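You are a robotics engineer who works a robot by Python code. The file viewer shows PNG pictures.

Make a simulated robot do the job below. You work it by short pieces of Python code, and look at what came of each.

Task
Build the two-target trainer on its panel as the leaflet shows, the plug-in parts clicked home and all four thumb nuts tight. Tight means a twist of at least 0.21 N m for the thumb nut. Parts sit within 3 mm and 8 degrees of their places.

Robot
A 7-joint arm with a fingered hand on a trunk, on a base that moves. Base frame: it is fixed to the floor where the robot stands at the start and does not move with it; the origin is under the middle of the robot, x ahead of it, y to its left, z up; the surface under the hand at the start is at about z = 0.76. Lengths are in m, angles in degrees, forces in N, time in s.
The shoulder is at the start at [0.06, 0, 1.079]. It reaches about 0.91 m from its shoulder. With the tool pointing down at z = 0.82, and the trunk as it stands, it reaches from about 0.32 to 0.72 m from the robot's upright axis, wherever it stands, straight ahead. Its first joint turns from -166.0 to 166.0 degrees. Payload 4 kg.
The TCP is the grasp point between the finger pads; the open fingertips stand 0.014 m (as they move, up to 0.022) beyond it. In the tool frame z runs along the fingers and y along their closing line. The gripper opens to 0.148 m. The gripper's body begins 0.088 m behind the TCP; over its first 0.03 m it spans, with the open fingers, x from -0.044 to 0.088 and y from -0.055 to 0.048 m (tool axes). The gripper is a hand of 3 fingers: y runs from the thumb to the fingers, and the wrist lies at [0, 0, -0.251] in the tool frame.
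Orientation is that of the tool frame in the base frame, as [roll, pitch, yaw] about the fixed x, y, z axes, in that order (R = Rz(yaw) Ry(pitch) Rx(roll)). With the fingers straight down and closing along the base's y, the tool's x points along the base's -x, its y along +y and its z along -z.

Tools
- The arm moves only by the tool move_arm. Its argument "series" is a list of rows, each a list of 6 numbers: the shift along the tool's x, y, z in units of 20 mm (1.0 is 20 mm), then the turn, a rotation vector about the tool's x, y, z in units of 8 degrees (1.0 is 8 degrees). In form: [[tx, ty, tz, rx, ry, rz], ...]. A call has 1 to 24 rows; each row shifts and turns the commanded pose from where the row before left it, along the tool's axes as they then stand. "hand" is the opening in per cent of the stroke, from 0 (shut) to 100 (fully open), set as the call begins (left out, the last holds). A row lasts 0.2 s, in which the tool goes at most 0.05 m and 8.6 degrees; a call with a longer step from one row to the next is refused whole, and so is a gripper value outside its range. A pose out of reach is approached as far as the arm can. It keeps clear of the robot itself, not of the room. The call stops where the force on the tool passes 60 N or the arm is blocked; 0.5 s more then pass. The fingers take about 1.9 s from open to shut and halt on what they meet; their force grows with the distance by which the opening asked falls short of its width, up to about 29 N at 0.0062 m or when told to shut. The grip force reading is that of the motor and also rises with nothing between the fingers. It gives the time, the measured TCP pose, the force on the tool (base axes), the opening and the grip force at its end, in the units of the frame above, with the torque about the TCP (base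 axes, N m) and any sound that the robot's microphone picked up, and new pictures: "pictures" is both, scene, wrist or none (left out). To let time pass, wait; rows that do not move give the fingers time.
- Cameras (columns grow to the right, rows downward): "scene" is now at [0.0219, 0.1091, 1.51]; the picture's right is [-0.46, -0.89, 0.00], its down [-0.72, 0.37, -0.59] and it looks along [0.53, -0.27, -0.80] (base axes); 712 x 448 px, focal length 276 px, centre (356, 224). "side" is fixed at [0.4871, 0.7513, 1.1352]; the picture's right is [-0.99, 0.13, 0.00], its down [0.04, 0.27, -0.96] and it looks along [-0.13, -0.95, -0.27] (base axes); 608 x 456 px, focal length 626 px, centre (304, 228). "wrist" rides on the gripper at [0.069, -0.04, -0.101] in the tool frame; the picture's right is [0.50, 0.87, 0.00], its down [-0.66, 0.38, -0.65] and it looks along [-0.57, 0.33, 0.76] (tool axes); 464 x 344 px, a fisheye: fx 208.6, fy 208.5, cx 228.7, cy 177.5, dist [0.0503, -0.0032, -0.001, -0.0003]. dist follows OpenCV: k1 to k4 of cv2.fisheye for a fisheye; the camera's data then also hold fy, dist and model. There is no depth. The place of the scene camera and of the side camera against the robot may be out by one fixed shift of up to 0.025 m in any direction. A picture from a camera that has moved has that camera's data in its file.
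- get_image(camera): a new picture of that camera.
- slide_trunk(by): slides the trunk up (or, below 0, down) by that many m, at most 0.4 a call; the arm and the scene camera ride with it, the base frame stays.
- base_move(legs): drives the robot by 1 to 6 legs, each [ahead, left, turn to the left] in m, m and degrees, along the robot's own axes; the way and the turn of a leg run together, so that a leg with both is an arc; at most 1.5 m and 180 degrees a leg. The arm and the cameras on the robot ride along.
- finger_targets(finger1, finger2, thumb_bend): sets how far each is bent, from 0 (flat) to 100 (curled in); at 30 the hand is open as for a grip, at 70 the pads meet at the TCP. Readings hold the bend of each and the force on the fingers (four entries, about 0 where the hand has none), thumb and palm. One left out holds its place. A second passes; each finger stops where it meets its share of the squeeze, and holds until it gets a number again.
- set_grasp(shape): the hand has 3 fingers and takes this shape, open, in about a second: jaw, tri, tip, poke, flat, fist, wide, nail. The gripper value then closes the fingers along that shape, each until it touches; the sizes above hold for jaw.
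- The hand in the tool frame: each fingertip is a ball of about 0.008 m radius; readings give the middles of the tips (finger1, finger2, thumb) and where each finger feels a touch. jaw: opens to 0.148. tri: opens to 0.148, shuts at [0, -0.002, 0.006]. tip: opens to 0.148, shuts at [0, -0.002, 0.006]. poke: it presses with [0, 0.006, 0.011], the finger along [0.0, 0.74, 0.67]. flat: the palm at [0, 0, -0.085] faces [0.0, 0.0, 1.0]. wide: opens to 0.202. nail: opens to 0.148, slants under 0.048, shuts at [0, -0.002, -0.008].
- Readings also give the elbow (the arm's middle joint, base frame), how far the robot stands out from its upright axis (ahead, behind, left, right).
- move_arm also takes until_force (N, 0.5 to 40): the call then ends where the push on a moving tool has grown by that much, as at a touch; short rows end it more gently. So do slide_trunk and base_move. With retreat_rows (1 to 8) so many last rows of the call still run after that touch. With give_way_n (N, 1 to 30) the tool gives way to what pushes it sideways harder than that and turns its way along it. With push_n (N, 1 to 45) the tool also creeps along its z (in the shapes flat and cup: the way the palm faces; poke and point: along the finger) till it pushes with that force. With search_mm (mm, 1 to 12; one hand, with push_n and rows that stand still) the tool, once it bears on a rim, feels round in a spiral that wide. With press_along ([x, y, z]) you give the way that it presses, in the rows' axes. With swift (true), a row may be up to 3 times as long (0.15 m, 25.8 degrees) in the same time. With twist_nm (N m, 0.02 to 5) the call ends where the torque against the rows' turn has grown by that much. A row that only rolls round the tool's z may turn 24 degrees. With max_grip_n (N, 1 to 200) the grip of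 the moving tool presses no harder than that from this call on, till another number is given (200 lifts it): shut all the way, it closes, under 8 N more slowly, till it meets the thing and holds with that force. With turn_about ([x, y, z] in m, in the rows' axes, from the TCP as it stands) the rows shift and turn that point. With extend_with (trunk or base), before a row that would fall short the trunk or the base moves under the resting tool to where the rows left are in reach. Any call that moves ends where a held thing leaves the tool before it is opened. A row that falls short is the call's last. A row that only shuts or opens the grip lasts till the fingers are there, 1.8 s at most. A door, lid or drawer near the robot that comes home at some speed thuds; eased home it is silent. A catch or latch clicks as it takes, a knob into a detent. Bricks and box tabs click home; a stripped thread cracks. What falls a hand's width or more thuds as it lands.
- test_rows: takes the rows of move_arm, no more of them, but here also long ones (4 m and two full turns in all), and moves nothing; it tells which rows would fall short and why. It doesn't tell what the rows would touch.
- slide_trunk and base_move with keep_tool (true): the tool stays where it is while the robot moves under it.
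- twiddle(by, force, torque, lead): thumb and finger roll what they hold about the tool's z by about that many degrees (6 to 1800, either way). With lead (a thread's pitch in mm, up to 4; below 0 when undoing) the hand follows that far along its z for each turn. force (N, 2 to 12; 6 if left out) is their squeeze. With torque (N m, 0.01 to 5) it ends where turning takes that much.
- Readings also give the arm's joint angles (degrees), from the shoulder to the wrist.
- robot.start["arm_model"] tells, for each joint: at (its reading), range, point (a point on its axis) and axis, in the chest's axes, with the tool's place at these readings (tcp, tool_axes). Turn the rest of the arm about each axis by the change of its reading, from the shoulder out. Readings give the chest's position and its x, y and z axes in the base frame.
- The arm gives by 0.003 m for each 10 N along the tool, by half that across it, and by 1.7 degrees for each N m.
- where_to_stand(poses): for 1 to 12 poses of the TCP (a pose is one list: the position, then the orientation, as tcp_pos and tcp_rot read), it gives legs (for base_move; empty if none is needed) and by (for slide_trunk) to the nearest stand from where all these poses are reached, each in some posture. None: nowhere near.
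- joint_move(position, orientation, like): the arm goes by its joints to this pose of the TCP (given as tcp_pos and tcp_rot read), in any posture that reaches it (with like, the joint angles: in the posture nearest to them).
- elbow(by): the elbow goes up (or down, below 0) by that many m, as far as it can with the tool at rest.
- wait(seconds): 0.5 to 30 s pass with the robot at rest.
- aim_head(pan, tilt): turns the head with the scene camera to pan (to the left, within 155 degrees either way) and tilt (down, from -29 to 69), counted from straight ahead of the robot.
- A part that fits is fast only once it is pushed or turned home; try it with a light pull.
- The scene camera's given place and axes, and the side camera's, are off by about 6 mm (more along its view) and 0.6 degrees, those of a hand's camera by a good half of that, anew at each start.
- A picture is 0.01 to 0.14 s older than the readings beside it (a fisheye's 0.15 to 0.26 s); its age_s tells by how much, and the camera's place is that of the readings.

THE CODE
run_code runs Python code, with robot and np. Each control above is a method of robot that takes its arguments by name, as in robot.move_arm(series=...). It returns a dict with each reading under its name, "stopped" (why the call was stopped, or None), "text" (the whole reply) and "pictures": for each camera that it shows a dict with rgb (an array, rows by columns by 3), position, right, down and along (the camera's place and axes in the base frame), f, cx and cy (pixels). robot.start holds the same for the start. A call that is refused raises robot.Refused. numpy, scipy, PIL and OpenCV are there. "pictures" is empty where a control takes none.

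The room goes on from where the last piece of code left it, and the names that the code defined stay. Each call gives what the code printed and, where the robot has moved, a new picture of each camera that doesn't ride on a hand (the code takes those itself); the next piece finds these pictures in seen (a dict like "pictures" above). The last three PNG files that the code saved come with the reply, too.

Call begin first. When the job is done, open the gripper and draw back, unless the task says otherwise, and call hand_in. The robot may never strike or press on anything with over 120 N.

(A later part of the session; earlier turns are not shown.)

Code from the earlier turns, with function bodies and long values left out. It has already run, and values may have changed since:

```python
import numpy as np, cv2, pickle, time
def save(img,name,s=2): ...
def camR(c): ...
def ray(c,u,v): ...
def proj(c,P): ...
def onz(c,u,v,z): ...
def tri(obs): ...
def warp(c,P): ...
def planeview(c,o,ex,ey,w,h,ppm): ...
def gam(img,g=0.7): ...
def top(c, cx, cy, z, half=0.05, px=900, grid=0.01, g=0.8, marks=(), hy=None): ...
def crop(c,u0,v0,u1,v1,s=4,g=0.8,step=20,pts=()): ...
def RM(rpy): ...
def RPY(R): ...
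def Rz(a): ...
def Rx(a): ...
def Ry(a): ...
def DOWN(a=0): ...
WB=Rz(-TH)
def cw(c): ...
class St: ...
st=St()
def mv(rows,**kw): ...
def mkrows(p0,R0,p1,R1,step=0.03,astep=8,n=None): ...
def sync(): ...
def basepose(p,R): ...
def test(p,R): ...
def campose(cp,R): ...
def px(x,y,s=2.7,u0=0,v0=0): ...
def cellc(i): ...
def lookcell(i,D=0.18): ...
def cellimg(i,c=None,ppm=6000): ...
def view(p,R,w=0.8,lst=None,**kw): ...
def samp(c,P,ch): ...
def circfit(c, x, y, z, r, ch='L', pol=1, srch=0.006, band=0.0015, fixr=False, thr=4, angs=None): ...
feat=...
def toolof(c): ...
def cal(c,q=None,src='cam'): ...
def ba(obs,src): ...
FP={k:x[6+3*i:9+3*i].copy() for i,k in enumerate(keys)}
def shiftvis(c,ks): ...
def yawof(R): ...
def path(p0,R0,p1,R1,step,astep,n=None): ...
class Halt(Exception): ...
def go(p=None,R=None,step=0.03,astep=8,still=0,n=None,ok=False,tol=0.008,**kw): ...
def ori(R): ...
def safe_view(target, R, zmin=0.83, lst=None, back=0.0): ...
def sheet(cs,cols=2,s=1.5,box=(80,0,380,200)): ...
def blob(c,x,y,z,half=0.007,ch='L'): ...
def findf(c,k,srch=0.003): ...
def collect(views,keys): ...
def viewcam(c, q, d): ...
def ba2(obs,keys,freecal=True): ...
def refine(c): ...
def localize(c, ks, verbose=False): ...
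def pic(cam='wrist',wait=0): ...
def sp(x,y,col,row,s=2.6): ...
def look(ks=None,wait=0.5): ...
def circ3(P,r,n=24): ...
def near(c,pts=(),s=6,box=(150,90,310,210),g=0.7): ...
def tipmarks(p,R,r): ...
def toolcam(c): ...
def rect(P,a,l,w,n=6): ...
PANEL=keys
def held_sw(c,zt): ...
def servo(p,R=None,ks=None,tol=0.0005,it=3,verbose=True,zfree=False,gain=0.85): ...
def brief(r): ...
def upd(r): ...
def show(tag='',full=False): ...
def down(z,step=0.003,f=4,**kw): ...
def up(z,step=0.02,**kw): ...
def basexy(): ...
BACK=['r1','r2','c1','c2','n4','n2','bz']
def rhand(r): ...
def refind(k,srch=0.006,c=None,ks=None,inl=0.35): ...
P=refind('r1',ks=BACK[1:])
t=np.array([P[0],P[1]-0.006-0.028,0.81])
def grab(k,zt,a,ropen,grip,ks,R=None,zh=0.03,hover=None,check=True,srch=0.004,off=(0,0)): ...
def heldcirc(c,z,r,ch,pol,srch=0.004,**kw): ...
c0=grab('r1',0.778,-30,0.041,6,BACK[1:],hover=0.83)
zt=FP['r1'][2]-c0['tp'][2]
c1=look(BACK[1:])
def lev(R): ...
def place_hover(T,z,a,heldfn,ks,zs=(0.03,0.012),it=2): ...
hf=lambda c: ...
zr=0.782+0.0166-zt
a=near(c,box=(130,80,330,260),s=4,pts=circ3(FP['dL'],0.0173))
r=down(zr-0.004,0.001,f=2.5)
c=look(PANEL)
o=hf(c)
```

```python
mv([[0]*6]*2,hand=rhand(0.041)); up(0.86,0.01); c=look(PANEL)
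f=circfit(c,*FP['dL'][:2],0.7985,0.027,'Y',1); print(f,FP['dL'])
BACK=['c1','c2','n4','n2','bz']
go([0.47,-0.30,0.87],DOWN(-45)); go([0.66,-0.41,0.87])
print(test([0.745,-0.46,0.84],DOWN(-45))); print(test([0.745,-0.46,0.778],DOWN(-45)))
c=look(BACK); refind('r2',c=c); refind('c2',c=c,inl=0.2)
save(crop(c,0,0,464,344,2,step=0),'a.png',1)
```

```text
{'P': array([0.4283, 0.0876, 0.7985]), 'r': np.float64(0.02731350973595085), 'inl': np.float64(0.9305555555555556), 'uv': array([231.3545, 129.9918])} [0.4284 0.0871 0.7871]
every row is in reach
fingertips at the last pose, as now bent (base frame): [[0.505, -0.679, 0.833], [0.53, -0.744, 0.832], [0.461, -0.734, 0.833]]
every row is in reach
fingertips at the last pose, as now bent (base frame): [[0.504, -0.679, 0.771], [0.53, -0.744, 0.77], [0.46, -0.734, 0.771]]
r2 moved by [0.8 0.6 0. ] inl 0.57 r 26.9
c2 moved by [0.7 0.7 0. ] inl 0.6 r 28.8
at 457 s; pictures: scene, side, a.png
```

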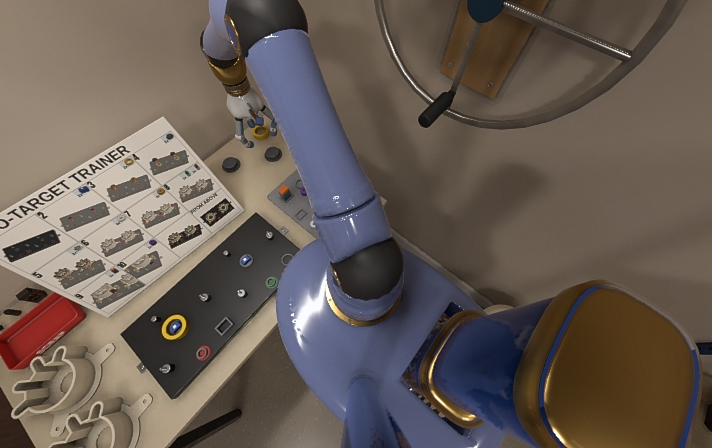

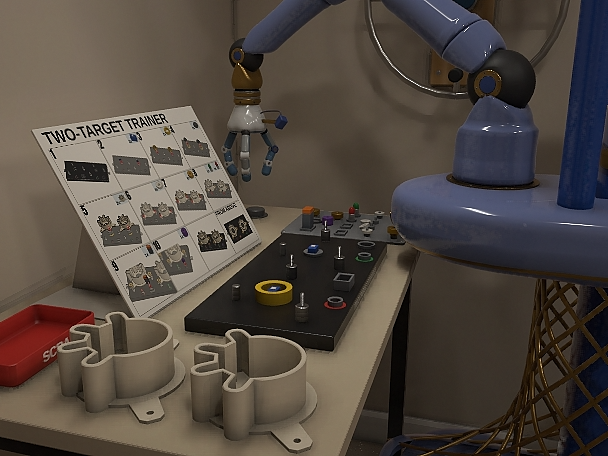

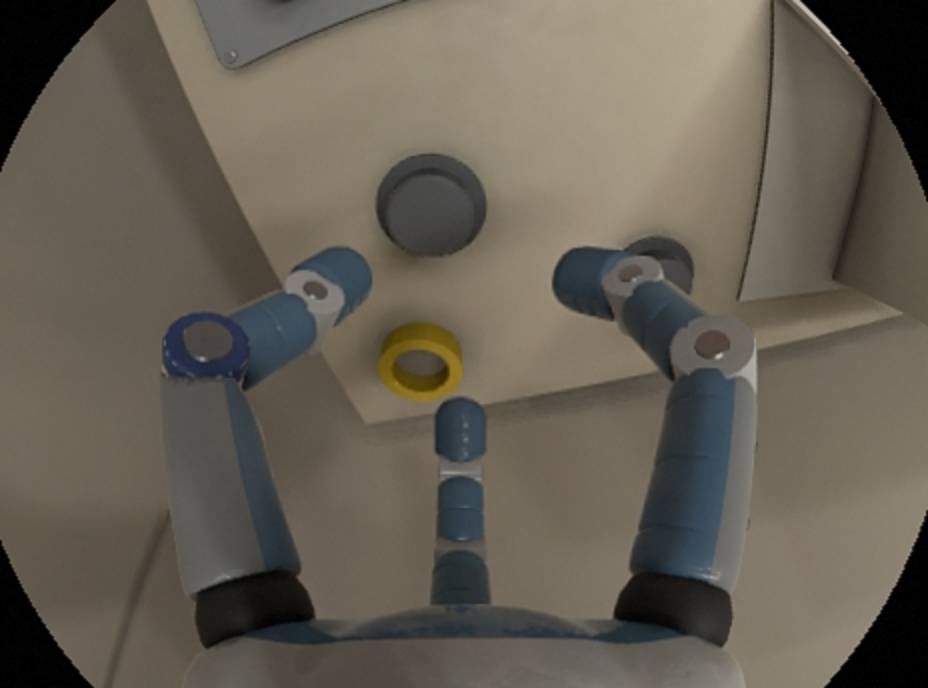

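```python
go([0.70,-0.44,0.85],DOWN(-85))
c0=grab('r2',0.778,-85,0.040,6,BACK,hover=0.83)
zt=FP['r2'][2]-c0['tp'][2]; heldcirc(c0,zt,0.027,'Y',1)
up(0.80,0.006); go([0.70,-0.44,0.86]); go([0.47,-0.30,0.87]); go([FP['dR'][0],FP['dR'][1],0.87],DOWN(-70)); look(PANEL); show(full=True)
zr=0.7817+0.0166-zt
c,off=place_hover(FP['dR'],zr,-70,hf,PANEL,zs=(0.03,0.008))
a=near(c,box=(130,80,330,260),s=4,pts=circ3(FP['dR'],0.0173))
r=down(zr-0.004,0.001,f=2.5); c=look(PANEL); o=hf(c); print(zr,c['tp'],(c['tp']+lev(c['tR'])@o-FP['dR'])*1e3)
save(np.hstack([a,near(c,box=(130,80,330,260),s=4,pts=circ3(FP['dR'],0.0173))]),'a.png',1)
```

```text
r2 moved by [ 0.3 -1.9  0. ] inl 0.89 r 27.2
servo 1 err [0.8 1.1 0.2] 0.35 [] at [ 745.2 -462.5  807.8]
pre [-1.2 -0.8 -2.2]
servo 1 err [-0.4  0.2 -1.3] 0.37 [] at [ 746.5 -461.7  779.3]
grip t 467.6 p [ 746.9 -461.3  780. ] yaw -84.8 z [-0.003 -0.006 -1.   ] F [ 0.6 -0.6 -0.5] mF [-0.02, -0.23, 0.18] T [0.01 0.03 0.01] w 0.0499 g 6.4 []
   tips [[0.0291, 0.0165, 0.0044], [-0.0281, 0.0169, 0.0057], [-0.0004, -0.0309, 0.0063]] touch [[0.0243, 0.014, 0.005], [-0.023, 0.0145, 0.0058], [-0.0001, -0.0255, 0.006]] ff [5.4, 5.4, 0.1, 0.0, 5.9, 0.1] q [19.6, 76.7, 1.9, 35.9, -2.3, 67.5, -23.2]
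held (array([-0.4,  1.3, -2.3]), np.float64(27.1), np.float64(0.82))
 t 474.9 p [ 428.6 -128.   870.5] yaw -70.0 z [-0.005 -0.002 -1.   ] F [-0.   0.8 -0.5] mF [0.12, -0.07, 0.04] T [-0.   -0.04  0.  ] w 0.0477 g 6.0 []
   tips [[0.029, 0.0169, 0.0063], [-0.0278, 0.0165, 0.0061], [-0.0004, -0.0309, 0.0063]] touch [[0.0246, 0.0141, 0.0059], [-0.0229, 0.0143, 0.0058], [-0.0002, -0.025, 0.0062]] ff [6.4, 5.4, 0.1, 0.0, 5.3, 0.1] q [-13.5, 17.9, 9.7, 134.1, -6.1, 28.7, 8.4]
held (array([-0.5,  1.6, -2.3]), np.float64(27.0), np.float64(0.88))
held (array([-0.5,  1.6, -2.3]), np.float64(27.2), np.float64(0.88))
held (array([ 0. ,  1.7, -2.3]), np.float64(27.2), np.float64(0.85))
servo 2 err [-0.  -0.9 -0.9] 0.34 ['grn', 'bs', 'sB'] at [ 426.1 -127.7  809.5]
TOUCH t 482.4 p [ 426.4 -127.7  804. ] yaw -70.1 z [-0.005 -0.002 -1.   ] F [ 0.8 -0.8 -0.6] mF None T [-0.01 -0.03  0.02] w 0.0478 g 5.7 ["stopped in row 7: the force on the tool changed by as much as was asked; the commanded pose now lies on the row's line, as far along as the tool got"]
   tips [[0.0282, 0.0165, 0.0057], [-0.0283, 0.0174, 0.0064], [-0.0004, -0.0309, 0.0063]] touch [[0.023, 0.015, 0.006], [-0.0241, 0.0141, 0.0056], [0.0003, -0.025, 0.0069]] ff [5.9, 6.4, 0.0, 0.0, 5.4, 0.0] q [-17.5, 29.1, 5.7, 135.0, -9.8, 16.5, 12.1]
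held (array([ 0.1,  2. , -2.3]), np.float64(27.3), np.float64(0.89))
0.800623480250006 [ 0.4251 -0.128   0.8033] [-0.6168  0.6118 14.1218]
at 483 s; pictures: scene, side, a.png
```

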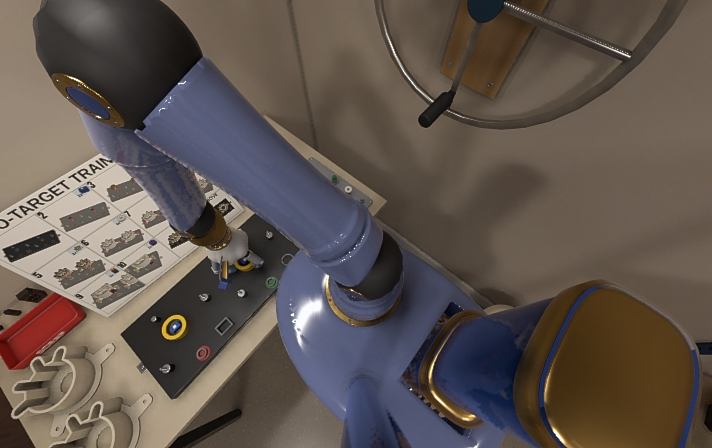

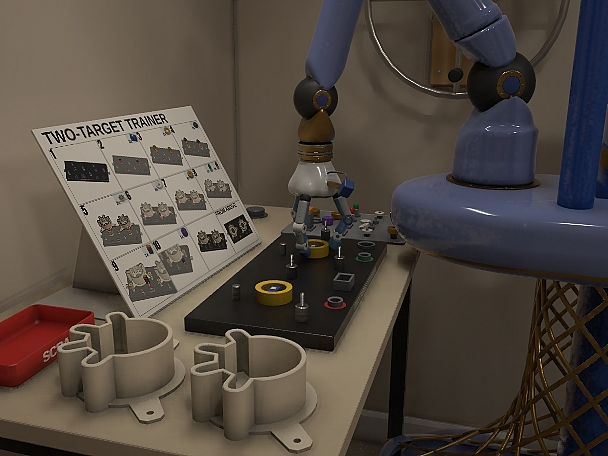

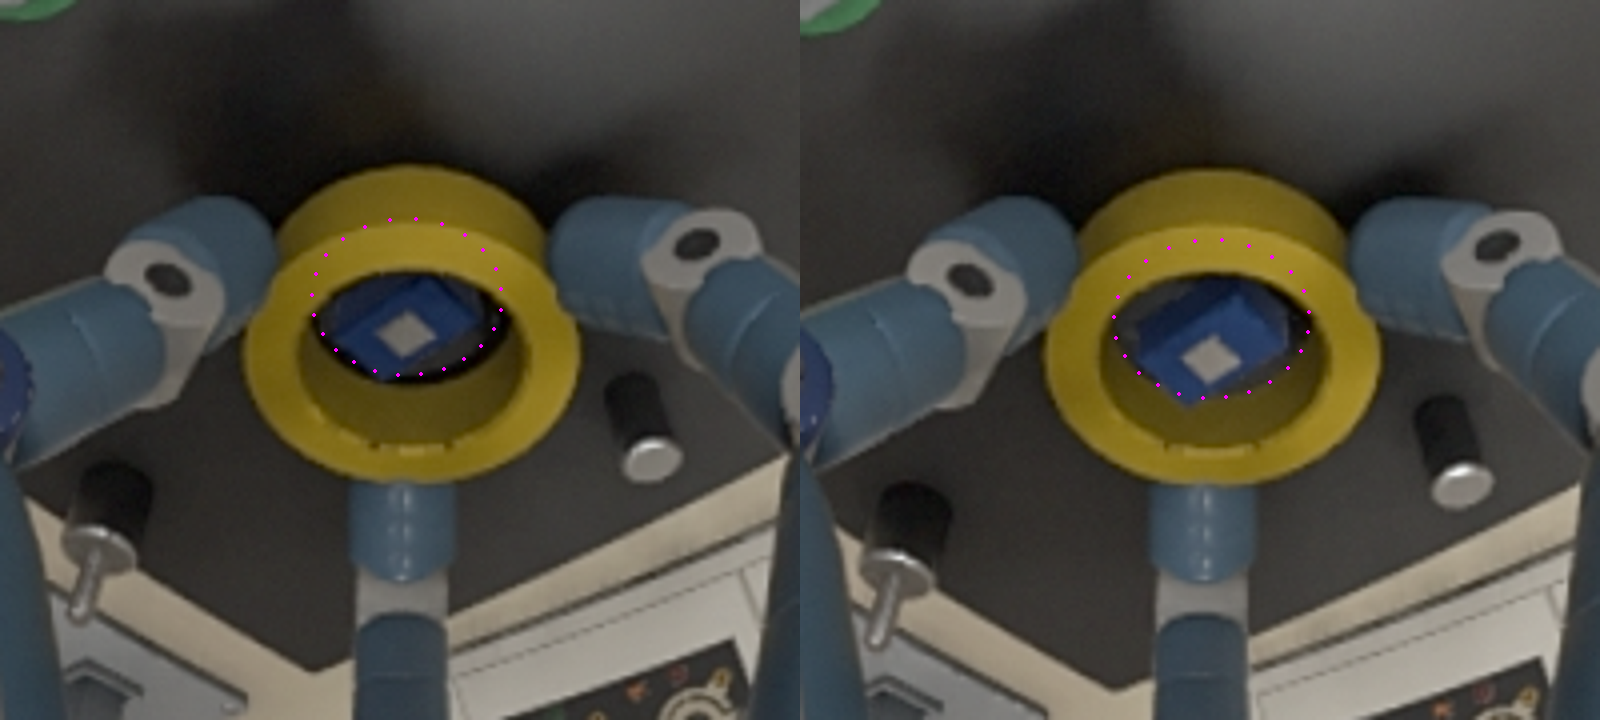

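```python
st.cp=c['tp'].copy(); st.cR=DOWN(-70)
go(st.cp+[0.0007,-0.0006,0.0]); r=down(zr-0.004,0.0007,f=3.5); c=look(PANEL); o=hf(c); print(zr,c['tp'],(c['tp']+lev(c['tR'])@o-FP['dR'])*1e3)
a=near(c,box=(130,80,330,260),s=4,pts=circ3(FP['dR'],0.0173))
if c['tp'][2]<zr+0.0008:
    mv([[0]*6]*2,hand=rhand(0.040)); up(0.85,0.01); c=look(PANEL)
    f=circfit(c,*FP['dR'][:2],0.7985,0.027,'Y',1); print(f,FP['dR'])
save(np.hstack([a,near(c,box=(130,50,330,230),s=4)]),'a.png',1)
```

```text
TOUCH t 485.2 p [ 426.4 -127.8  801.3] yaw -70.1 z [-0.007 -0.001 -1.   ] F [ 0.2 -0.   2. ] mF None T [ 0.04  0.02 -0.02] w 0.0479 g 6.3 ["stopped in row 7: the force on the tool changed by as much as was asked; the commanded pose now lies on the row's line, as far along as the tool got"]
   tips [[0.0284, 0.0164, 0.0061], [-0.0278, 0.017, 0.0062], [-0.0004, -0.0309, 0.0063]] touch [[0.0237, 0.0149, 0.0063], [-0.0246, 0.0143, 0.0065], [0.0, -0.0247, 0.0057]] ff [6.4, 5.9, 0.0, 0.1, 5.9, 0.0] q [-17.6, 29.6, 5.6, 134.9, -9.8, 16.2, 12.1]
held (array([ 0.1,  2. , -2.3]), np.float64(27.3), np.float64(0.88))
0.800623480250006 [ 0.4256 -0.128   0.8009] [-0.1893  0.6109 11.687 ]
{'P': array([ 0.4274, -0.1273,  0.7985]), 'r': np.float64(0.027246438123709), 'inl': np.float64(0.9583333333333334), 'uv': array([232.5908, 134.9563])} [ 0.4277 -0.1281  0.7868]
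at 489 s; pictures: scene, side, a.png
```

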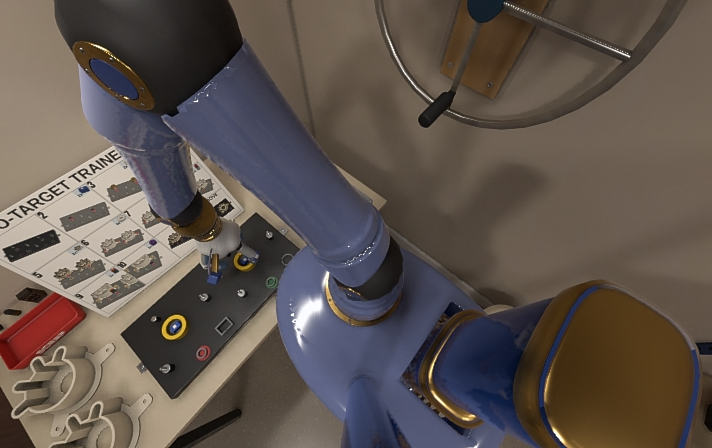

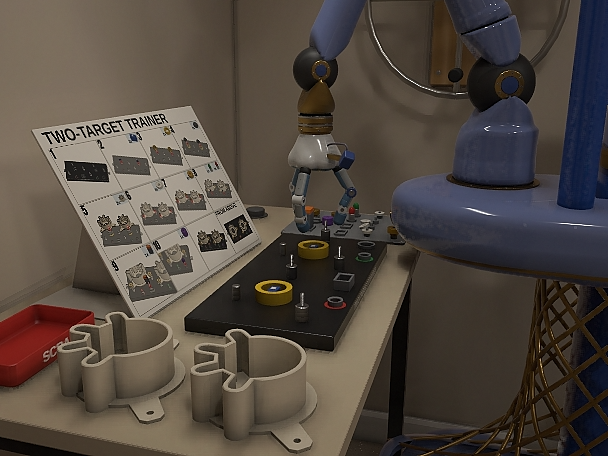

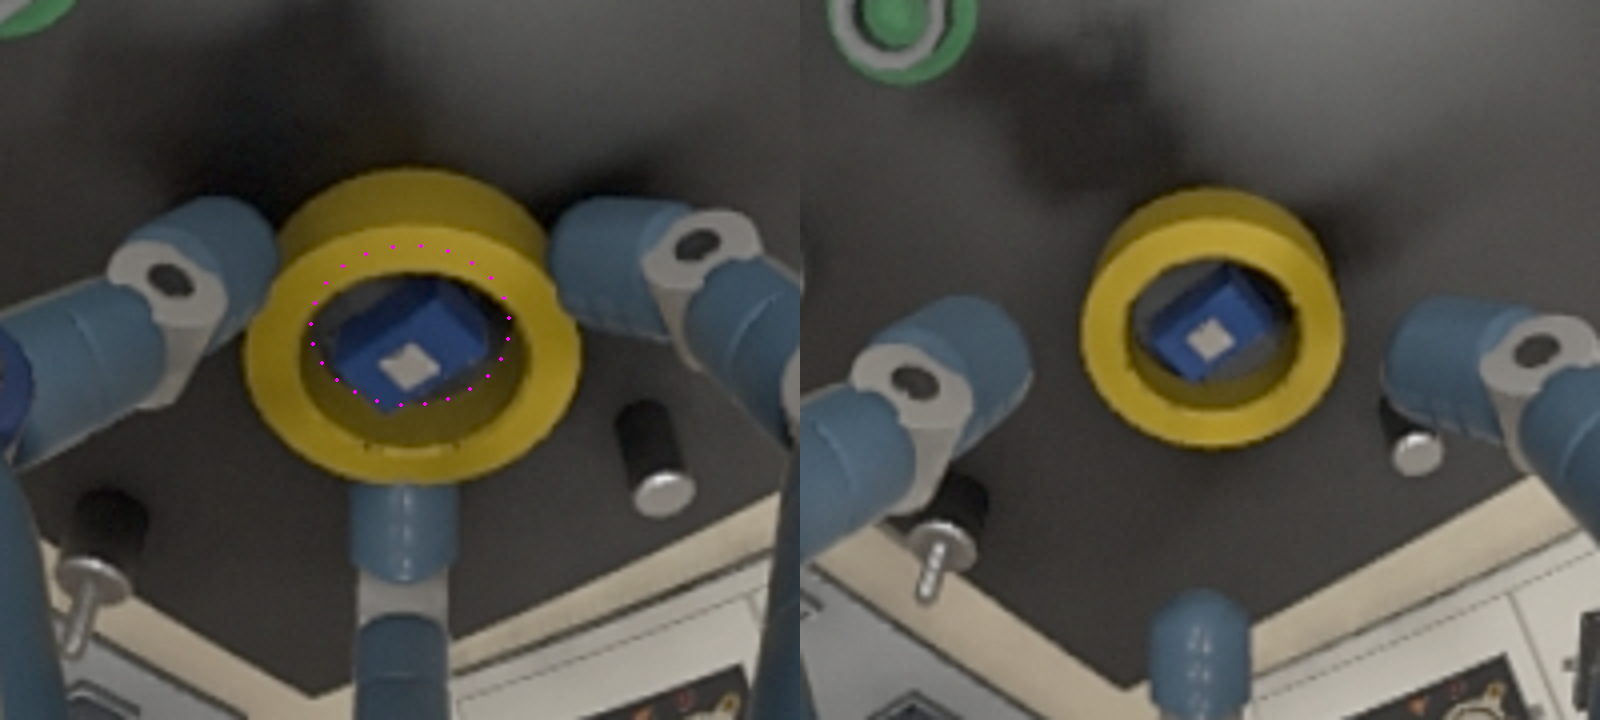

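```python
BACK=['n4','n2','bz']
up(0.87); go([0.47,-0.30,0.87],DOWN(-45)); go([0.60,-0.40,0.86]); c=look(BACK+['c1']); refind('c2',c=c,inl=0.2)
for z in (0.774,0.776,0.778):
    f=circfit(c,*FP['c2'][:2],z,0.022,'L',1,srch=0.002,thr=1.5); print(z,f)
c0=grab('c2',0.7797,-45,0.036,6,BACK,hover=0.83)
zt=FP['c2'][2]-c0['tp'][2]; heldcirc(c0,zt,0.0288,'Y',-1)
up(0.80,0.006); up(0.86); c1=look(BACK); show(); heldcirc(c1,zt,0.0288,'Y',-1)
save(np.hstack([near(c0,box=(130,80,330,260),s=4),near(c1,box=(130,80,330,260),s=4)]),'a.png',1)
```

```text
c2 moved by [-1.3 -1.6  0. ] inl 0.38 r 28.7
0.774 {'P': array([ 0.6456, -0.4246,  0.774 ]), 'r': np.float64(0.022334786065723568), 'inl': np.float64(0.25), 'uv': array([219.4891, 159.99  ])}
0.776 {'P': array([ 0.6443, -0.4242,  0.776 ]), 'r': np.float64(0.02206039293305152), 'inl': np.float64(0.25), 'uv': array([219.4874, 160.0184])}
0.778 {'P': array([ 0.6477, -0.4252,  0.778 ]), 'r': np.float64(0.02302557608985717), 'inl': np.float64(0.4444444444444444), 'uv': array([219.3959, 163.6839])}
c2 moved by [0.  0.3 0. ] inl 0.54 r 28.8
servo 1 err [-0.8 -0.8 -0.4] 0.3 [] at [ 647.8 -423.4  810.1]
pre [ 1.3  0.1 -0.3]
servo 1 err [-0.7 -0.7  1.1] 0.32 [] at [ 647.7 -423.5  778.6]
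grip t 504.2 p [ 648.  -423.1  778.8] yaw -44.9 z [ 0.006  0.001 -1.   ] F [0.2 0.8 0.2] mF [0.11, -0.06, 0.36] T [ 0.02 -0.06  0.  ] w 0.0411 g 5.9 []
   tips [[0.0251, 0.014, 0.0073], [-0.0257, 0.0152, 0.0057], [-0.0005, -0.0279, 0.0056]] touch [[0.0249, 0.0137, 0.0149], [-0.0256, 0.0134, 0.0151], [-0.0009, -0.0225, 0.0079]] ff [5.2, 5.4, 0.0, 0.1, 5.7, 0.0] q [24.4, 55.0, 8.6, 82.8, -10.0, 42.8, -57.2]
held (array([ -0.4,  -0.4, -15.4]), np.float64(28.6), np.float64(0.35))
 t 507.6 p [ 647.  -423.9  859.5] yaw -44.9 z [ 0.005  0.    -1.   ] F [ 0.  -0.3 -0.2] mF [-0.2, 0.08, -0.03] T [-0.01  0.01 -0.05] w 0.0411 g 6.0 []
held (array([ -0.2,  -0.5, -15.4]), np.float64(28.7), np.float64(0.33))
at 508 s; pictures: scene, side, a.png
```

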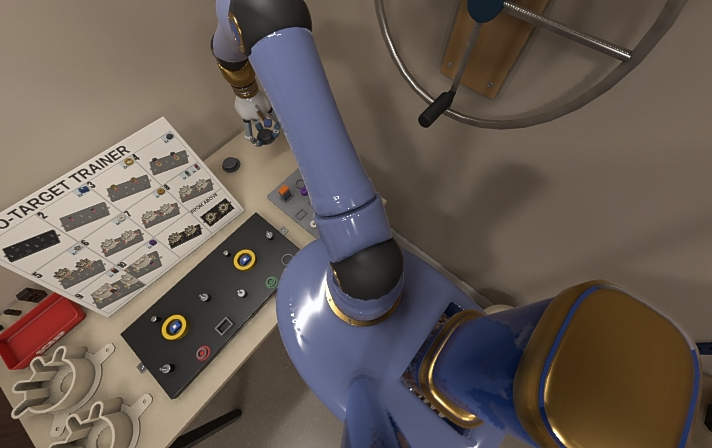

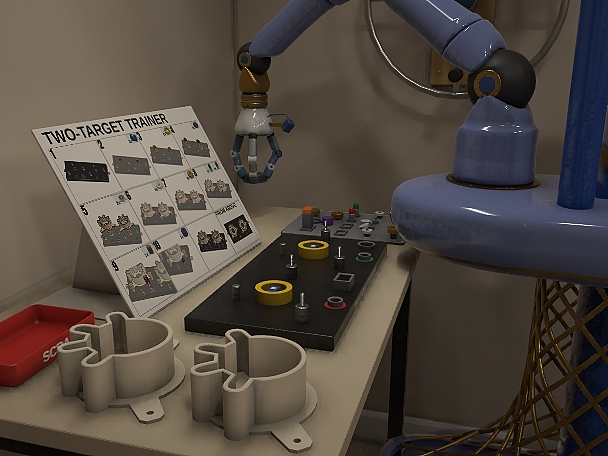

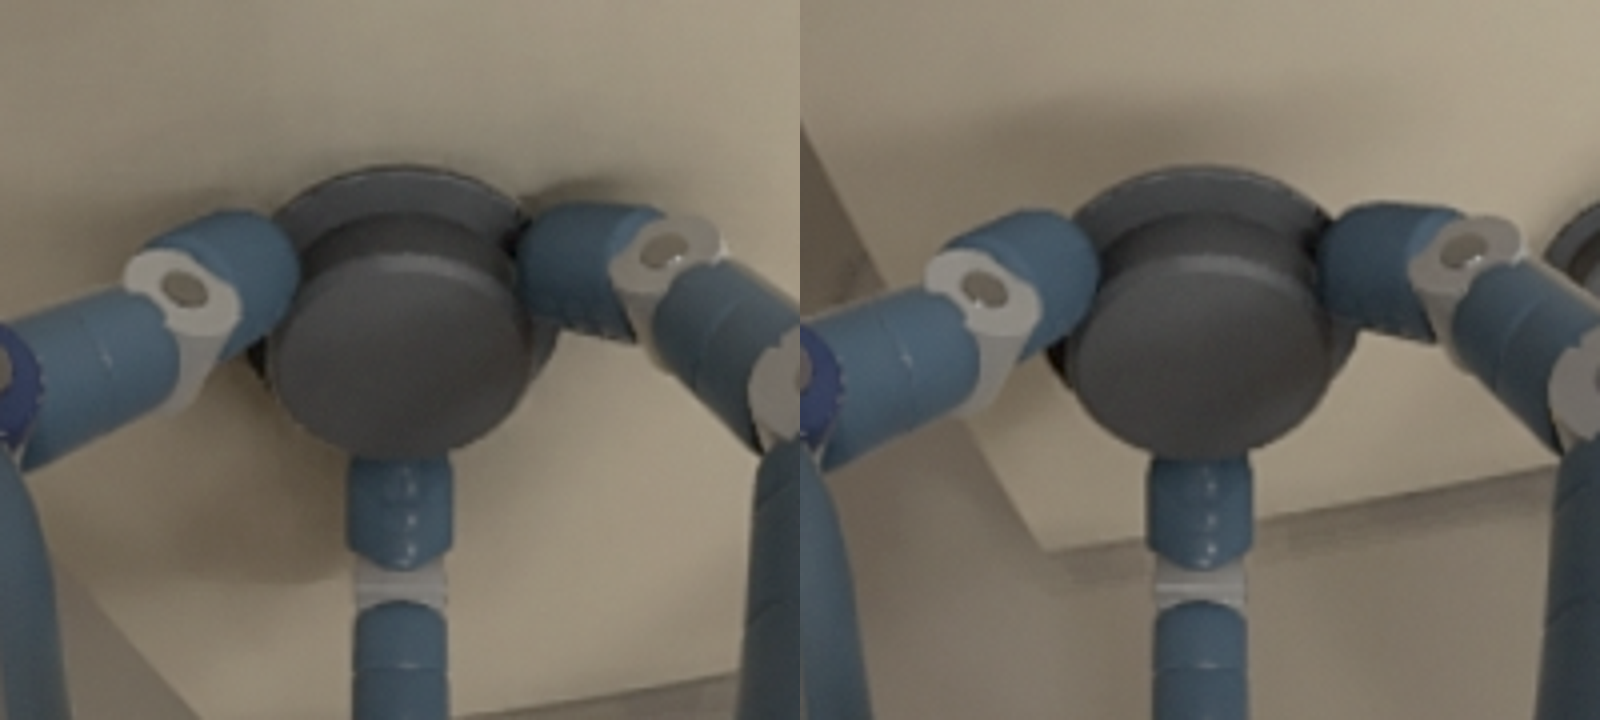

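```python
def setdown(T,ztouch,a,off,ks,dz=0.006,f=2.5):
    R=DOWN(a); t=np.array(T)-Rz(a)@np.array([off[0],off[1],0]); t[2]=ztouch+0.03
    go(t,R,step=0.015); t[2]=ztouch+dz; go(t,R,step=0.008); c=servo(t,R,ks,it=3,tol=0.0004)
    r=go([t[0],t[1],ztouch-0.004],R,step=0.001,until_force=f,ok=True); show('down',True); c=look(ks); print('at',np.round((c['tp']-[t[0],t[1],ztouch])*1e3,1)); return c
go([0.47,-0.30,0.87]); go([FP['dL'][0],FP['dL'][1],0.87],DOWN(-70))
c=setdown(FP['dL'],0.8165,-70,(0.0,0.0005),PANEL)
a=near(c,box=(130,80,330,260),s=4)
mv([[0]*6]*2,hand=rhand(0.036)); up(0.86,0.01)
go([FP['dL'][0]+0.06,FP['dL'][1]-0.0,0.86],DOWN(-30)); c=look(PANEL)
f=circfit(c,*FP['dL'][:2],0.8015,0.0288,'L',1,thr=1.5,srch=0.003); print(f,FP['dL'])
save(np.hstack([a,top(c,*FP['dL'][:2],0.8015,0.04,720,0.01,marks=[(*FP['dL'][:2],0.0288)])]),'a.png',1)
```

```text
servo 3 err [ 0.1 -0.9  0.2] 0.11 ['red', 'sB', 'sC'] at [427.9  87.8 822.3]
down t 519.8 p [428.5  88.5 818.1] yaw -70.0 z [ 0.003  0.001 -1.   ] F [-0.5  0.4  2.1] mF None T [ 0.03 -0.01  0.  ] w 0.04 g 6.4 ["stopped in row 6: the force on the tool changed by as much as was asked; the commanded pose now lies on the row's line, as far along as the tool got"]
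   tips [[0.0235, 0.0136, 0.0056], [-0.025, 0.0134, 0.0062], [-0.0009, -0.027, 0.0058]] touch [[0.0211, 0.01, 0.0092], [-0.0221, 0.0099, 0.0075], [-0.0003, -0.022, 0.0063]] ff [4.6, 6.2, 0.1, 0.0, 5.1, 0.0] q [-42.5, 39.1, 8.0, 107.5, -9.2, 33.9, 36.5]
at [0.2 1.4 1.8]
{'P': array([0.4288, 0.0878, 0.8015]), 'r': np.float64(0.028604366434979857), 'inl': np.float64(0.8055555555555556), 'uv': array([231.5706,  59.4639])} [0.4284 0.0871 0.7871]
at 525 s; pictures: scene, side, a.png
```

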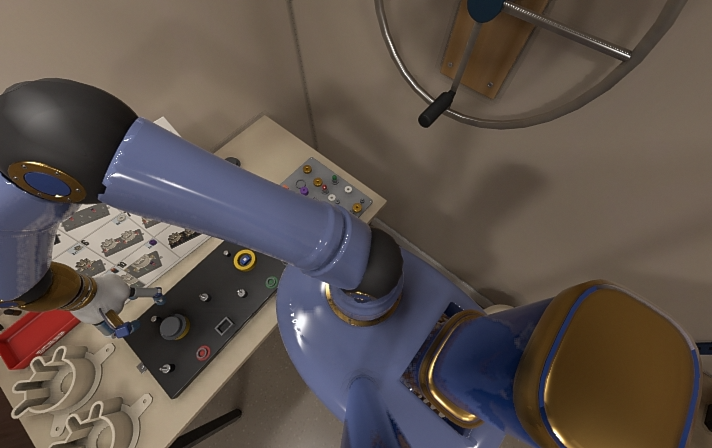

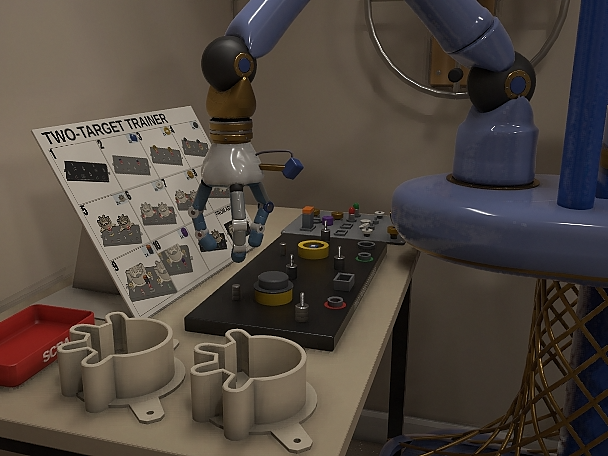

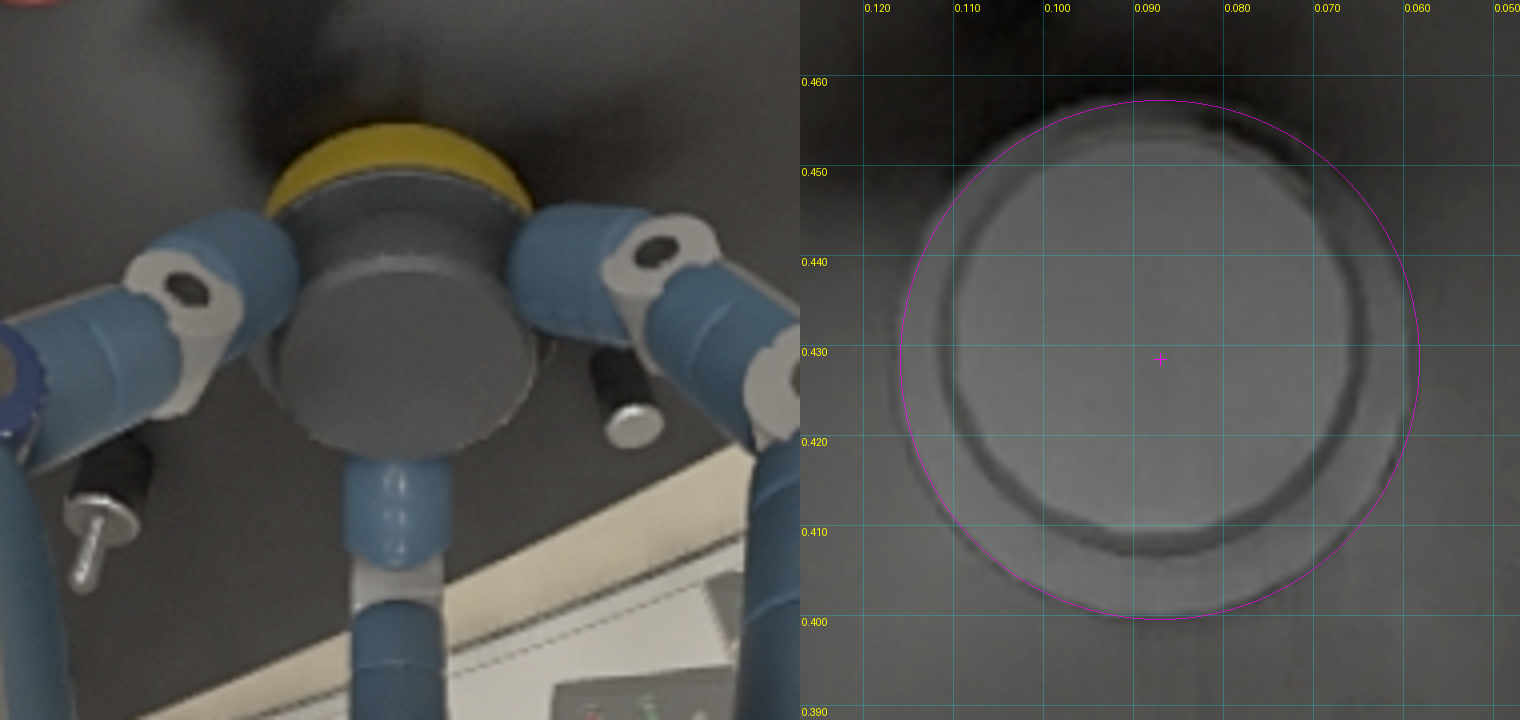

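```python
go([0.46,0.05,0.87]); go([0.47,-0.30,0.87],DOWN(-20)); go([0.60,-0.38,0.85],DOWN(0)); go([0.70,-0.38,0.84]); show(full=True); print(WB@np.array(st.r['elbow']))
c=look(BACK); refind('c1',c=c,inl=0.15)
save(crop(c,0,0,464,344,2,step=0),'a.png',1)
```

```text
t 531.8 p [ 699.4 -381.8  841.8] yaw 0.0 z [-0.005 -0.002 -1.   ] F [-0.1  0.4 -0.3] mF None T [-0.06 -0.01 -0.01] w 0.0553 g 0.1 []
   tips [[0.0315, 0.018, 0.0066], [-0.0304, 0.0186, 0.0055], [0.001, -0.036, 0.0063]] touch None ff [0.0, 0.1, 0.1, 0.1, 0.0, 0.0] q [24.4, 56.2, 20.6, 70.0, -20.4, 57.7, -91.2]
[ 0.4105 -0.3627  1.2381]
c1 moved by [4.4 2.4 0. ] inl 0.15 r 28.9
at 532 s; pictures: scene, side, a.png
```

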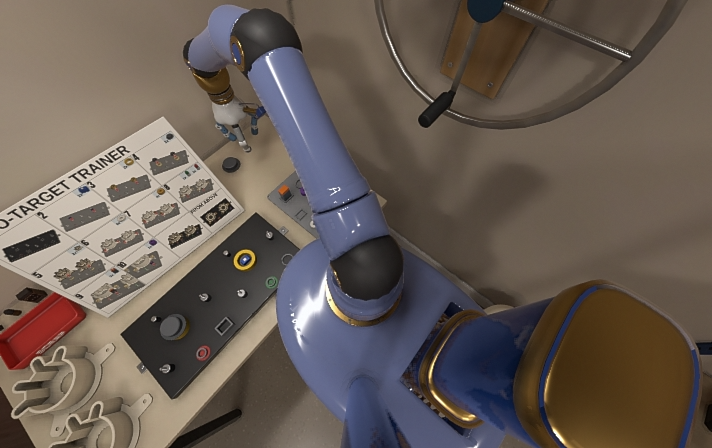

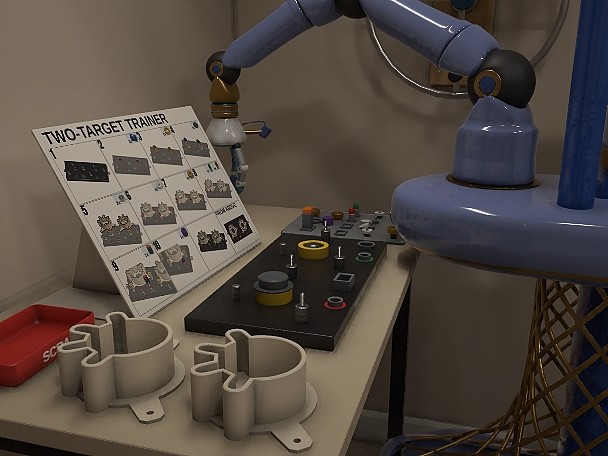

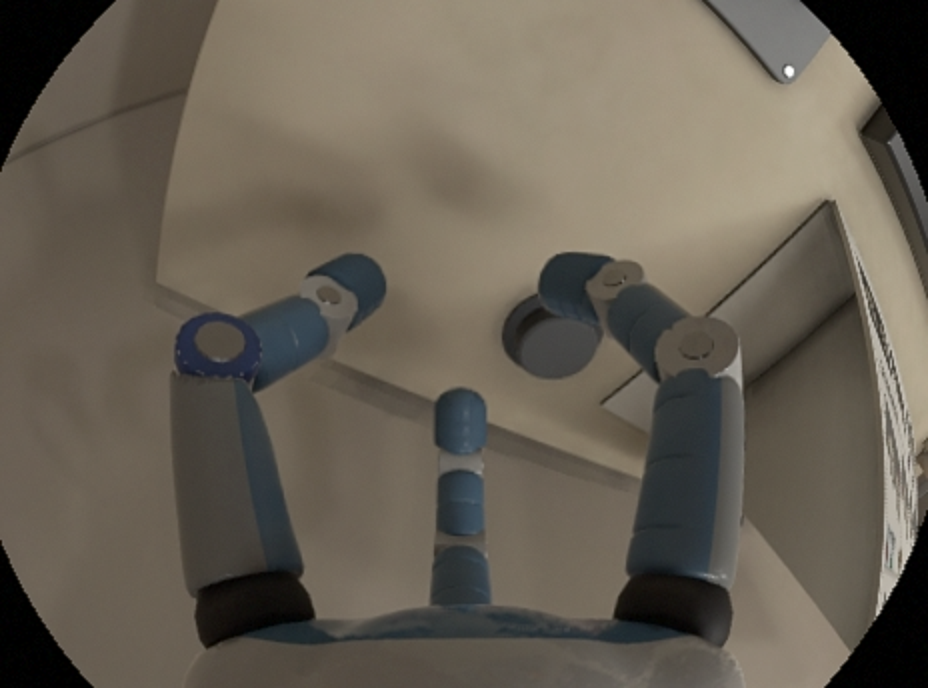

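```python
FP['c1']=np.array([0.7203,-0.3091,0.7633])
r=go([0.7203,-0.3091,0.82],step=0.005,until_force=4); c=look([]); refind('c1',0.004,c=c,inl=0.3)
c0=grab('c1',0.7802,0,0.036,6,[],hover=0.815,zh=0.025)
up(0.80,0.005); go([0.70,-0.37,0.84],step=0.01); c1=look([]); show(full=True)
go([0.60,-0.36,0.87]); go([0.47,-0.30,0.87]); go([FP['dR'][0],FP['dR'][1],0.87],DOWN(-70))
c=setdown(FP['dR'],0.818,-70,(0.0,0.0003),PANEL)
a=near(c,box=(130,80,330,260),s=4)
mv([[0]*6]*2,hand=rhand(0.036)); up(0.86,0.01)
go([FP['dR'][0]+0.06,FP['dR'][1]-0.0,0.86],DOWN(-30)); c=look(PANEL)
f=circfit(c,*FP['dR'][:2],0.8015,0.0288,'L',1,thr=1.5,srch=0.003); print(f,FP['dR'])
save(np.hstack([a,top(c,*FP['dR'][:2],0.8015,0.04,720,0.01,marks=[(*FP['dR'][:2],0.0288)])]),'a.png',1)
```

```text
c1 moved by [-0.2  0.7  0. ] inl 0.39 r 28.9
NOT FOUND c1 {'P': array([ 0.7204, -0.3085,  0.7633]), 'r': np.float64(0.029133869140250627), 'inl': np.float64(0.3055555555555556), 'uv': array([232.1369, 140.6353])}
Traceback (most recent call last):
  File "code52", line 4, in <module>
    c0=grab('c1',0.7802,0,0.036,6,[],hover=0.815,zh=0.025)
  File "code44", line 7, in grab
    if check: refind(k,srch,c=c)
              ~~~~~~^^^^^^^^^^^^
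  File "code43", line 5, in refind
    if f is None or f['inl']<inl or abs(f['r']-r)>0.0012: print('NOT FOUND',k,f); raise Halt('part not where expected')
                                                                                  ^^^^^^^^^^^^^^^^^^^^^^^^^^^^^^^^^^^^^
Halt: part not where expected
at 538 s; pictures: scene, side
```

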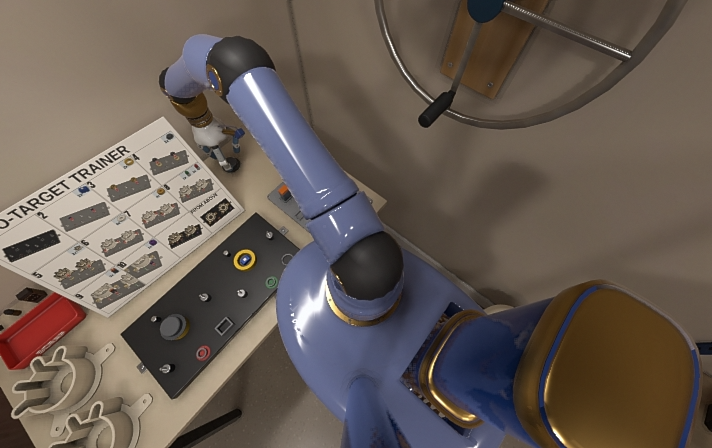

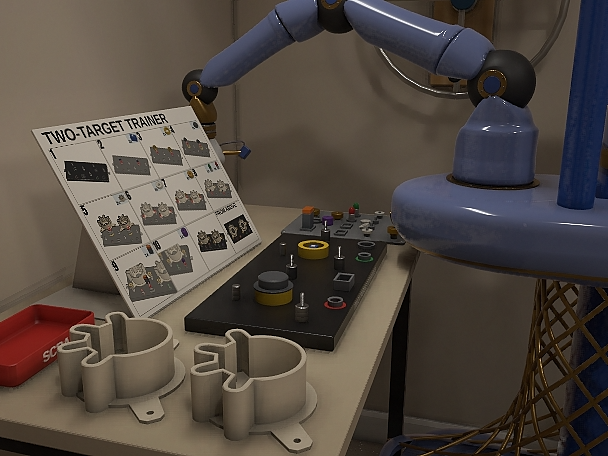

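```python
c0=grab('c1',0.7802,0,0.036,6,[],hover=0.806,zh=0.024,check=False)
up(0.80,0.005); go([0.70,-0.37,0.84],step=0.01); c1=look([]); show(full=True)
go([0.60,-0.36,0.87]); go([0.47,-0.30,0.87]); go([FP['dR'][0],FP['dR'][1],0.87],DOWN(-70))
c=setdown(FP['dR'],0.818,-70,(0.0,0.0003),PANEL)
a=near(c,box=(130,80,330,260),s=4)
mv([[0]*6]*2,hand=rhand(0.036)); up(0.86,0.01)
go([FP['dR'][0]+0.06,FP['dR'][1]-0.0,0.86],DOWN(-30)); c=look(PANEL)
f=circfit(c,*FP['dR'][:2],0.8015,0.0288,'L',1,thr=1.5,srch=0.003); print(f,FP['dR'])
save(np.hstack([a,top(c,*FP['dR'][:2],0.8015,0.04,720,0.01,marks=[(*FP['dR'][:2],0.0288)])]),'a.png',1)
```

```text
servo 1 err [ 0.9 -0.9 -0.2] 0.24 [] at [ 719.1 -307.5  804.4]
pre [-1.9  1.4  0.4]
servo 1 err [-0.8 -0.1 -0.3] 0.29 [] at [ 720.8 -308.3  780.5]
grip t 547.4 p [ 721.2 -308.3  780.6] yaw -0.1 z [-0.003 -0.002 -1.   ] F [-0.4  0.2 -0.7] mF [0.34, 0.11, -0.06] T [-0.01 -0.   -0.04] w 0.0401 g 5.9 []
   tips [[0.0239, 0.0135, 0.0062], [-0.0242, 0.0134, 0.0059], [0.0002, -0.0278, 0.0059]] touch [[0.0187, 0.0112, 0.0061], [-0.0187, 0.0113, 0.0065], [-0.0001, -0.0216, 0.0059]] ff [5.7, 5.0, 0.1, 0.1, 5.4, 0.1] q [15.7, 63.9, 19.1, 65.9, -21.5, 53.8, -83.8]
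 t 551.6 p [ 703.  -369.9  839.6] yaw -0.1 z [-0.003 -0.002 -1.   ] F [-0.2 -0.1 -0.1] mF [0.02, 0.15, -0.15] T [0.01 0.   0.01] w 0.0402 g 5.6 []
   tips [[0.0236, 0.0127, 0.0058], [-0.0241, 0.0148, 0.0048], [0.0002, -0.0278, 0.0059]] touch [[0.0188, 0.0108, 0.0064], [-0.0186, 0.0101, 0.0059], [0.0004, -0.0223, 0.006]] ff [5.5, 5.1, 0.0, 0.0, 5.7, 0.1] q [23.2, 56.2, 20.3, 70.1, -20.2, 57.3, -90.2]
servo 3 err [ 0.6 -0.1 -0.4] 0.19 ['grn', 'bs', 'sB'] at [ 426.8 -128.1  824.4]
down t 564.7 p [ 426.1 -128.5  818.1] yaw -69.9 z [ 0.  0. -1.] F [ 0.9 -0.1  1.9] mF None T [ 0.05  0.   -0.02] w 0.0403 g 5.8 ["stopped in row 10: the force on the tool changed by as much as was asked; the commanded pose now lies on the row's line, as far along as the tool got"]
   tips [[0.0244, 0.0136, 0.006], [-0.0241, 0.0141, 0.0063], [-0.0004, -0.0272, 0.0064]] touch [[0.0196, 0.0108, 0.0075], [-0.0192, 0.0114, 0.0059], [-0.0003, -0.0222, 0.0061]] ff [7.2, 5.0, 0.1, 0.0, 5.7, 0.0] q [-15.8, 26.5, 7.5, 135.2, -10.6, 18.8, 12.4]
at [-0.8 -0.2 -0.1]
{'P': array([ 0.4267, -0.129 ,  0.8015]), 'r': np.float64(0.02850947567949791), 'inl': np.float64(0.9305555555555556), 'uv': array([228.8229,  55.9835])} [ 0.4277 -0.1281  0.7868]
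at 570 s; pictures: scene, side, a.png
```

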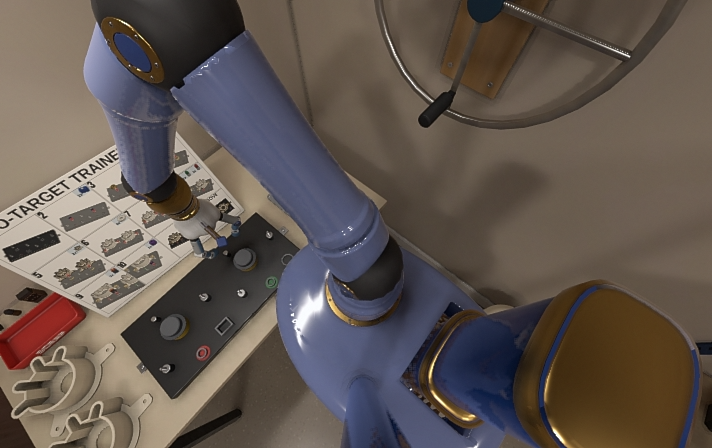

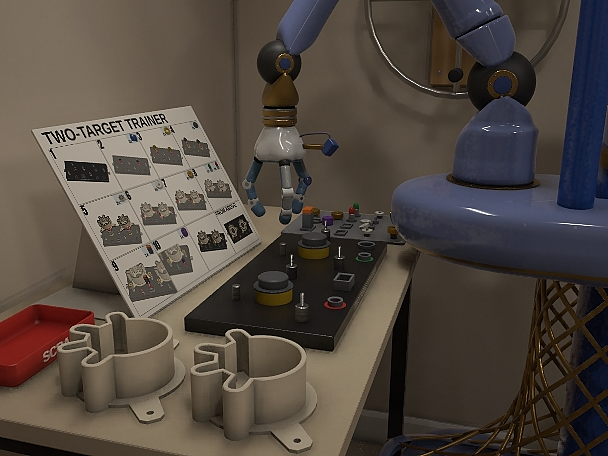

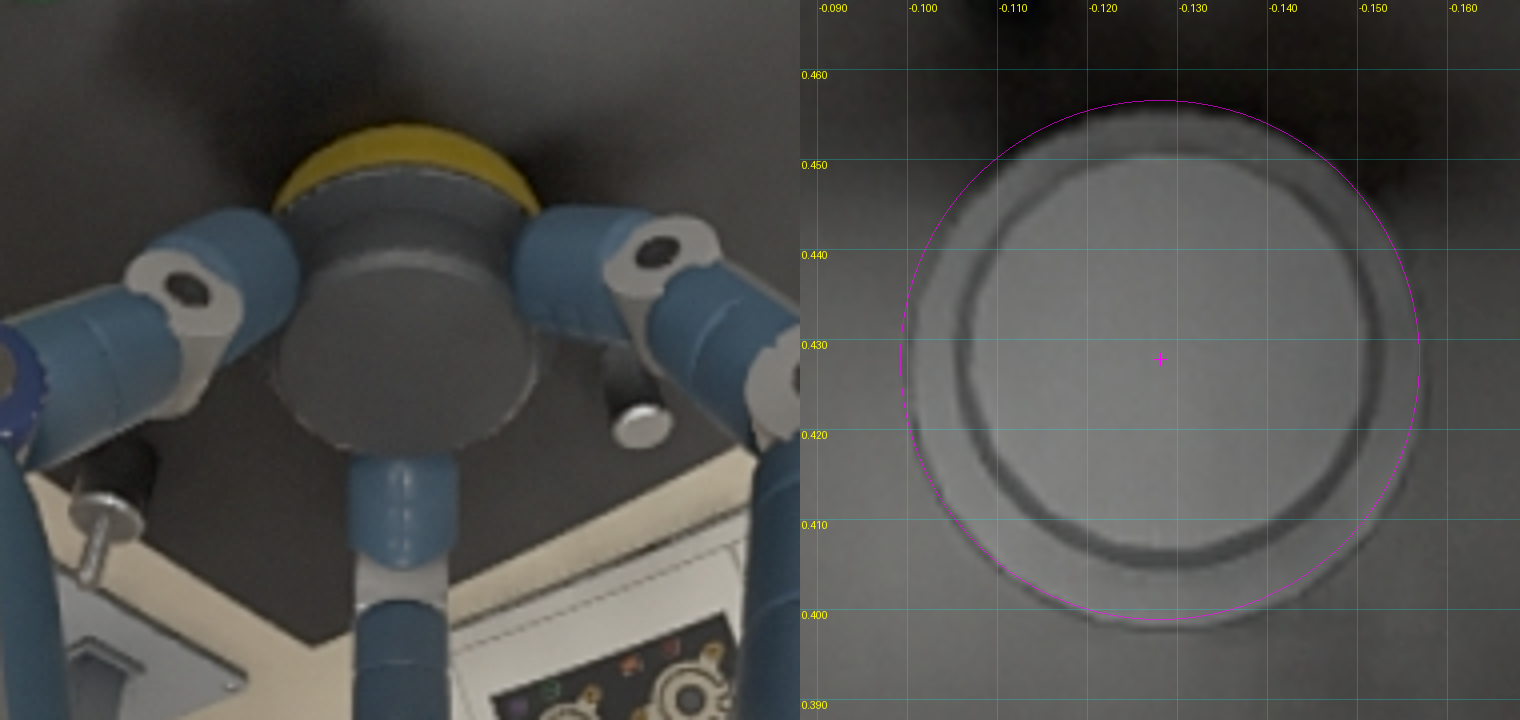

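```python
go([0.46,-0.05,0.95],DOWN(-60),hand=100)
r=robot.base_move(legs=[[-0.11,0.0,0],[0,0.28,0]],keep_tool=True); upd(r); sync(); show(full=True); print(basexy())
r=robot.aim_head(pan=10,tilt=62); upd(r)
hv=[]
view([0.44,0.30,0.95],DOWN(-30),lst=hv)
view([0.41,0.31,0.88],DOWN(-30),lst=hv)
view([0.56,0.32,0.88],DOWN(-30),lst=hv)
save(top(hv[0],0.43,0.31,0.765,0.16,1000,0.02,hy=0.13),'a.png',1)
save(sheet(hv[1:3],2,2.6),'b.png',1)
```

```text
t 579.9 p [462.7 -47.7 949.9] yaw -60.0 z [ 0.004 -0.004 -1.   ] F [-0.7  0.3  0.2] mF None T [ 0.02  0.02 -0.02] w 0.1478 g 0.1 []
   tips [[0.0711, 0.0403, 0.0058], [-0.0707, 0.0408, 0.0063], [0.0004, -0.0821, 0.0055]] touch None ff [0.0, 0.0, 0.0, 0.0, 0.0, 0.1] q [18.1, 24.3, 9.7, 104.1, -5.2, 51.9, -36.0]
(array([-0.0383,  0.0325]), 0.0)
222 err [ 0.9 -0.2  0.5] [ 0.29  0.3  -0.  ] [-16.7, 32.9, 21.7, 91.7, -13.2, 57.9, -17.6] [-0.0218, 0.0442, 1.0774]
223 err [-1.4 -2.9 -1.3] [ 0.29  0.3  -0.  ] [-20.1, 36.2, 20.0, 100.8, -15.8, 45.8, -12.3] [-0.0218, 0.0442, 1.0774]
224 err [ 0.1 -0.7  0.4] [ 0.29  0.3  -0.  ] [-19.1, 57.9, 18.4, 58.1, -16.5, 66.4, -23.9] [-0.0218, 0.0442, 1.0774]
at 589 s; pictures: scene, side, a.png, b.png
```

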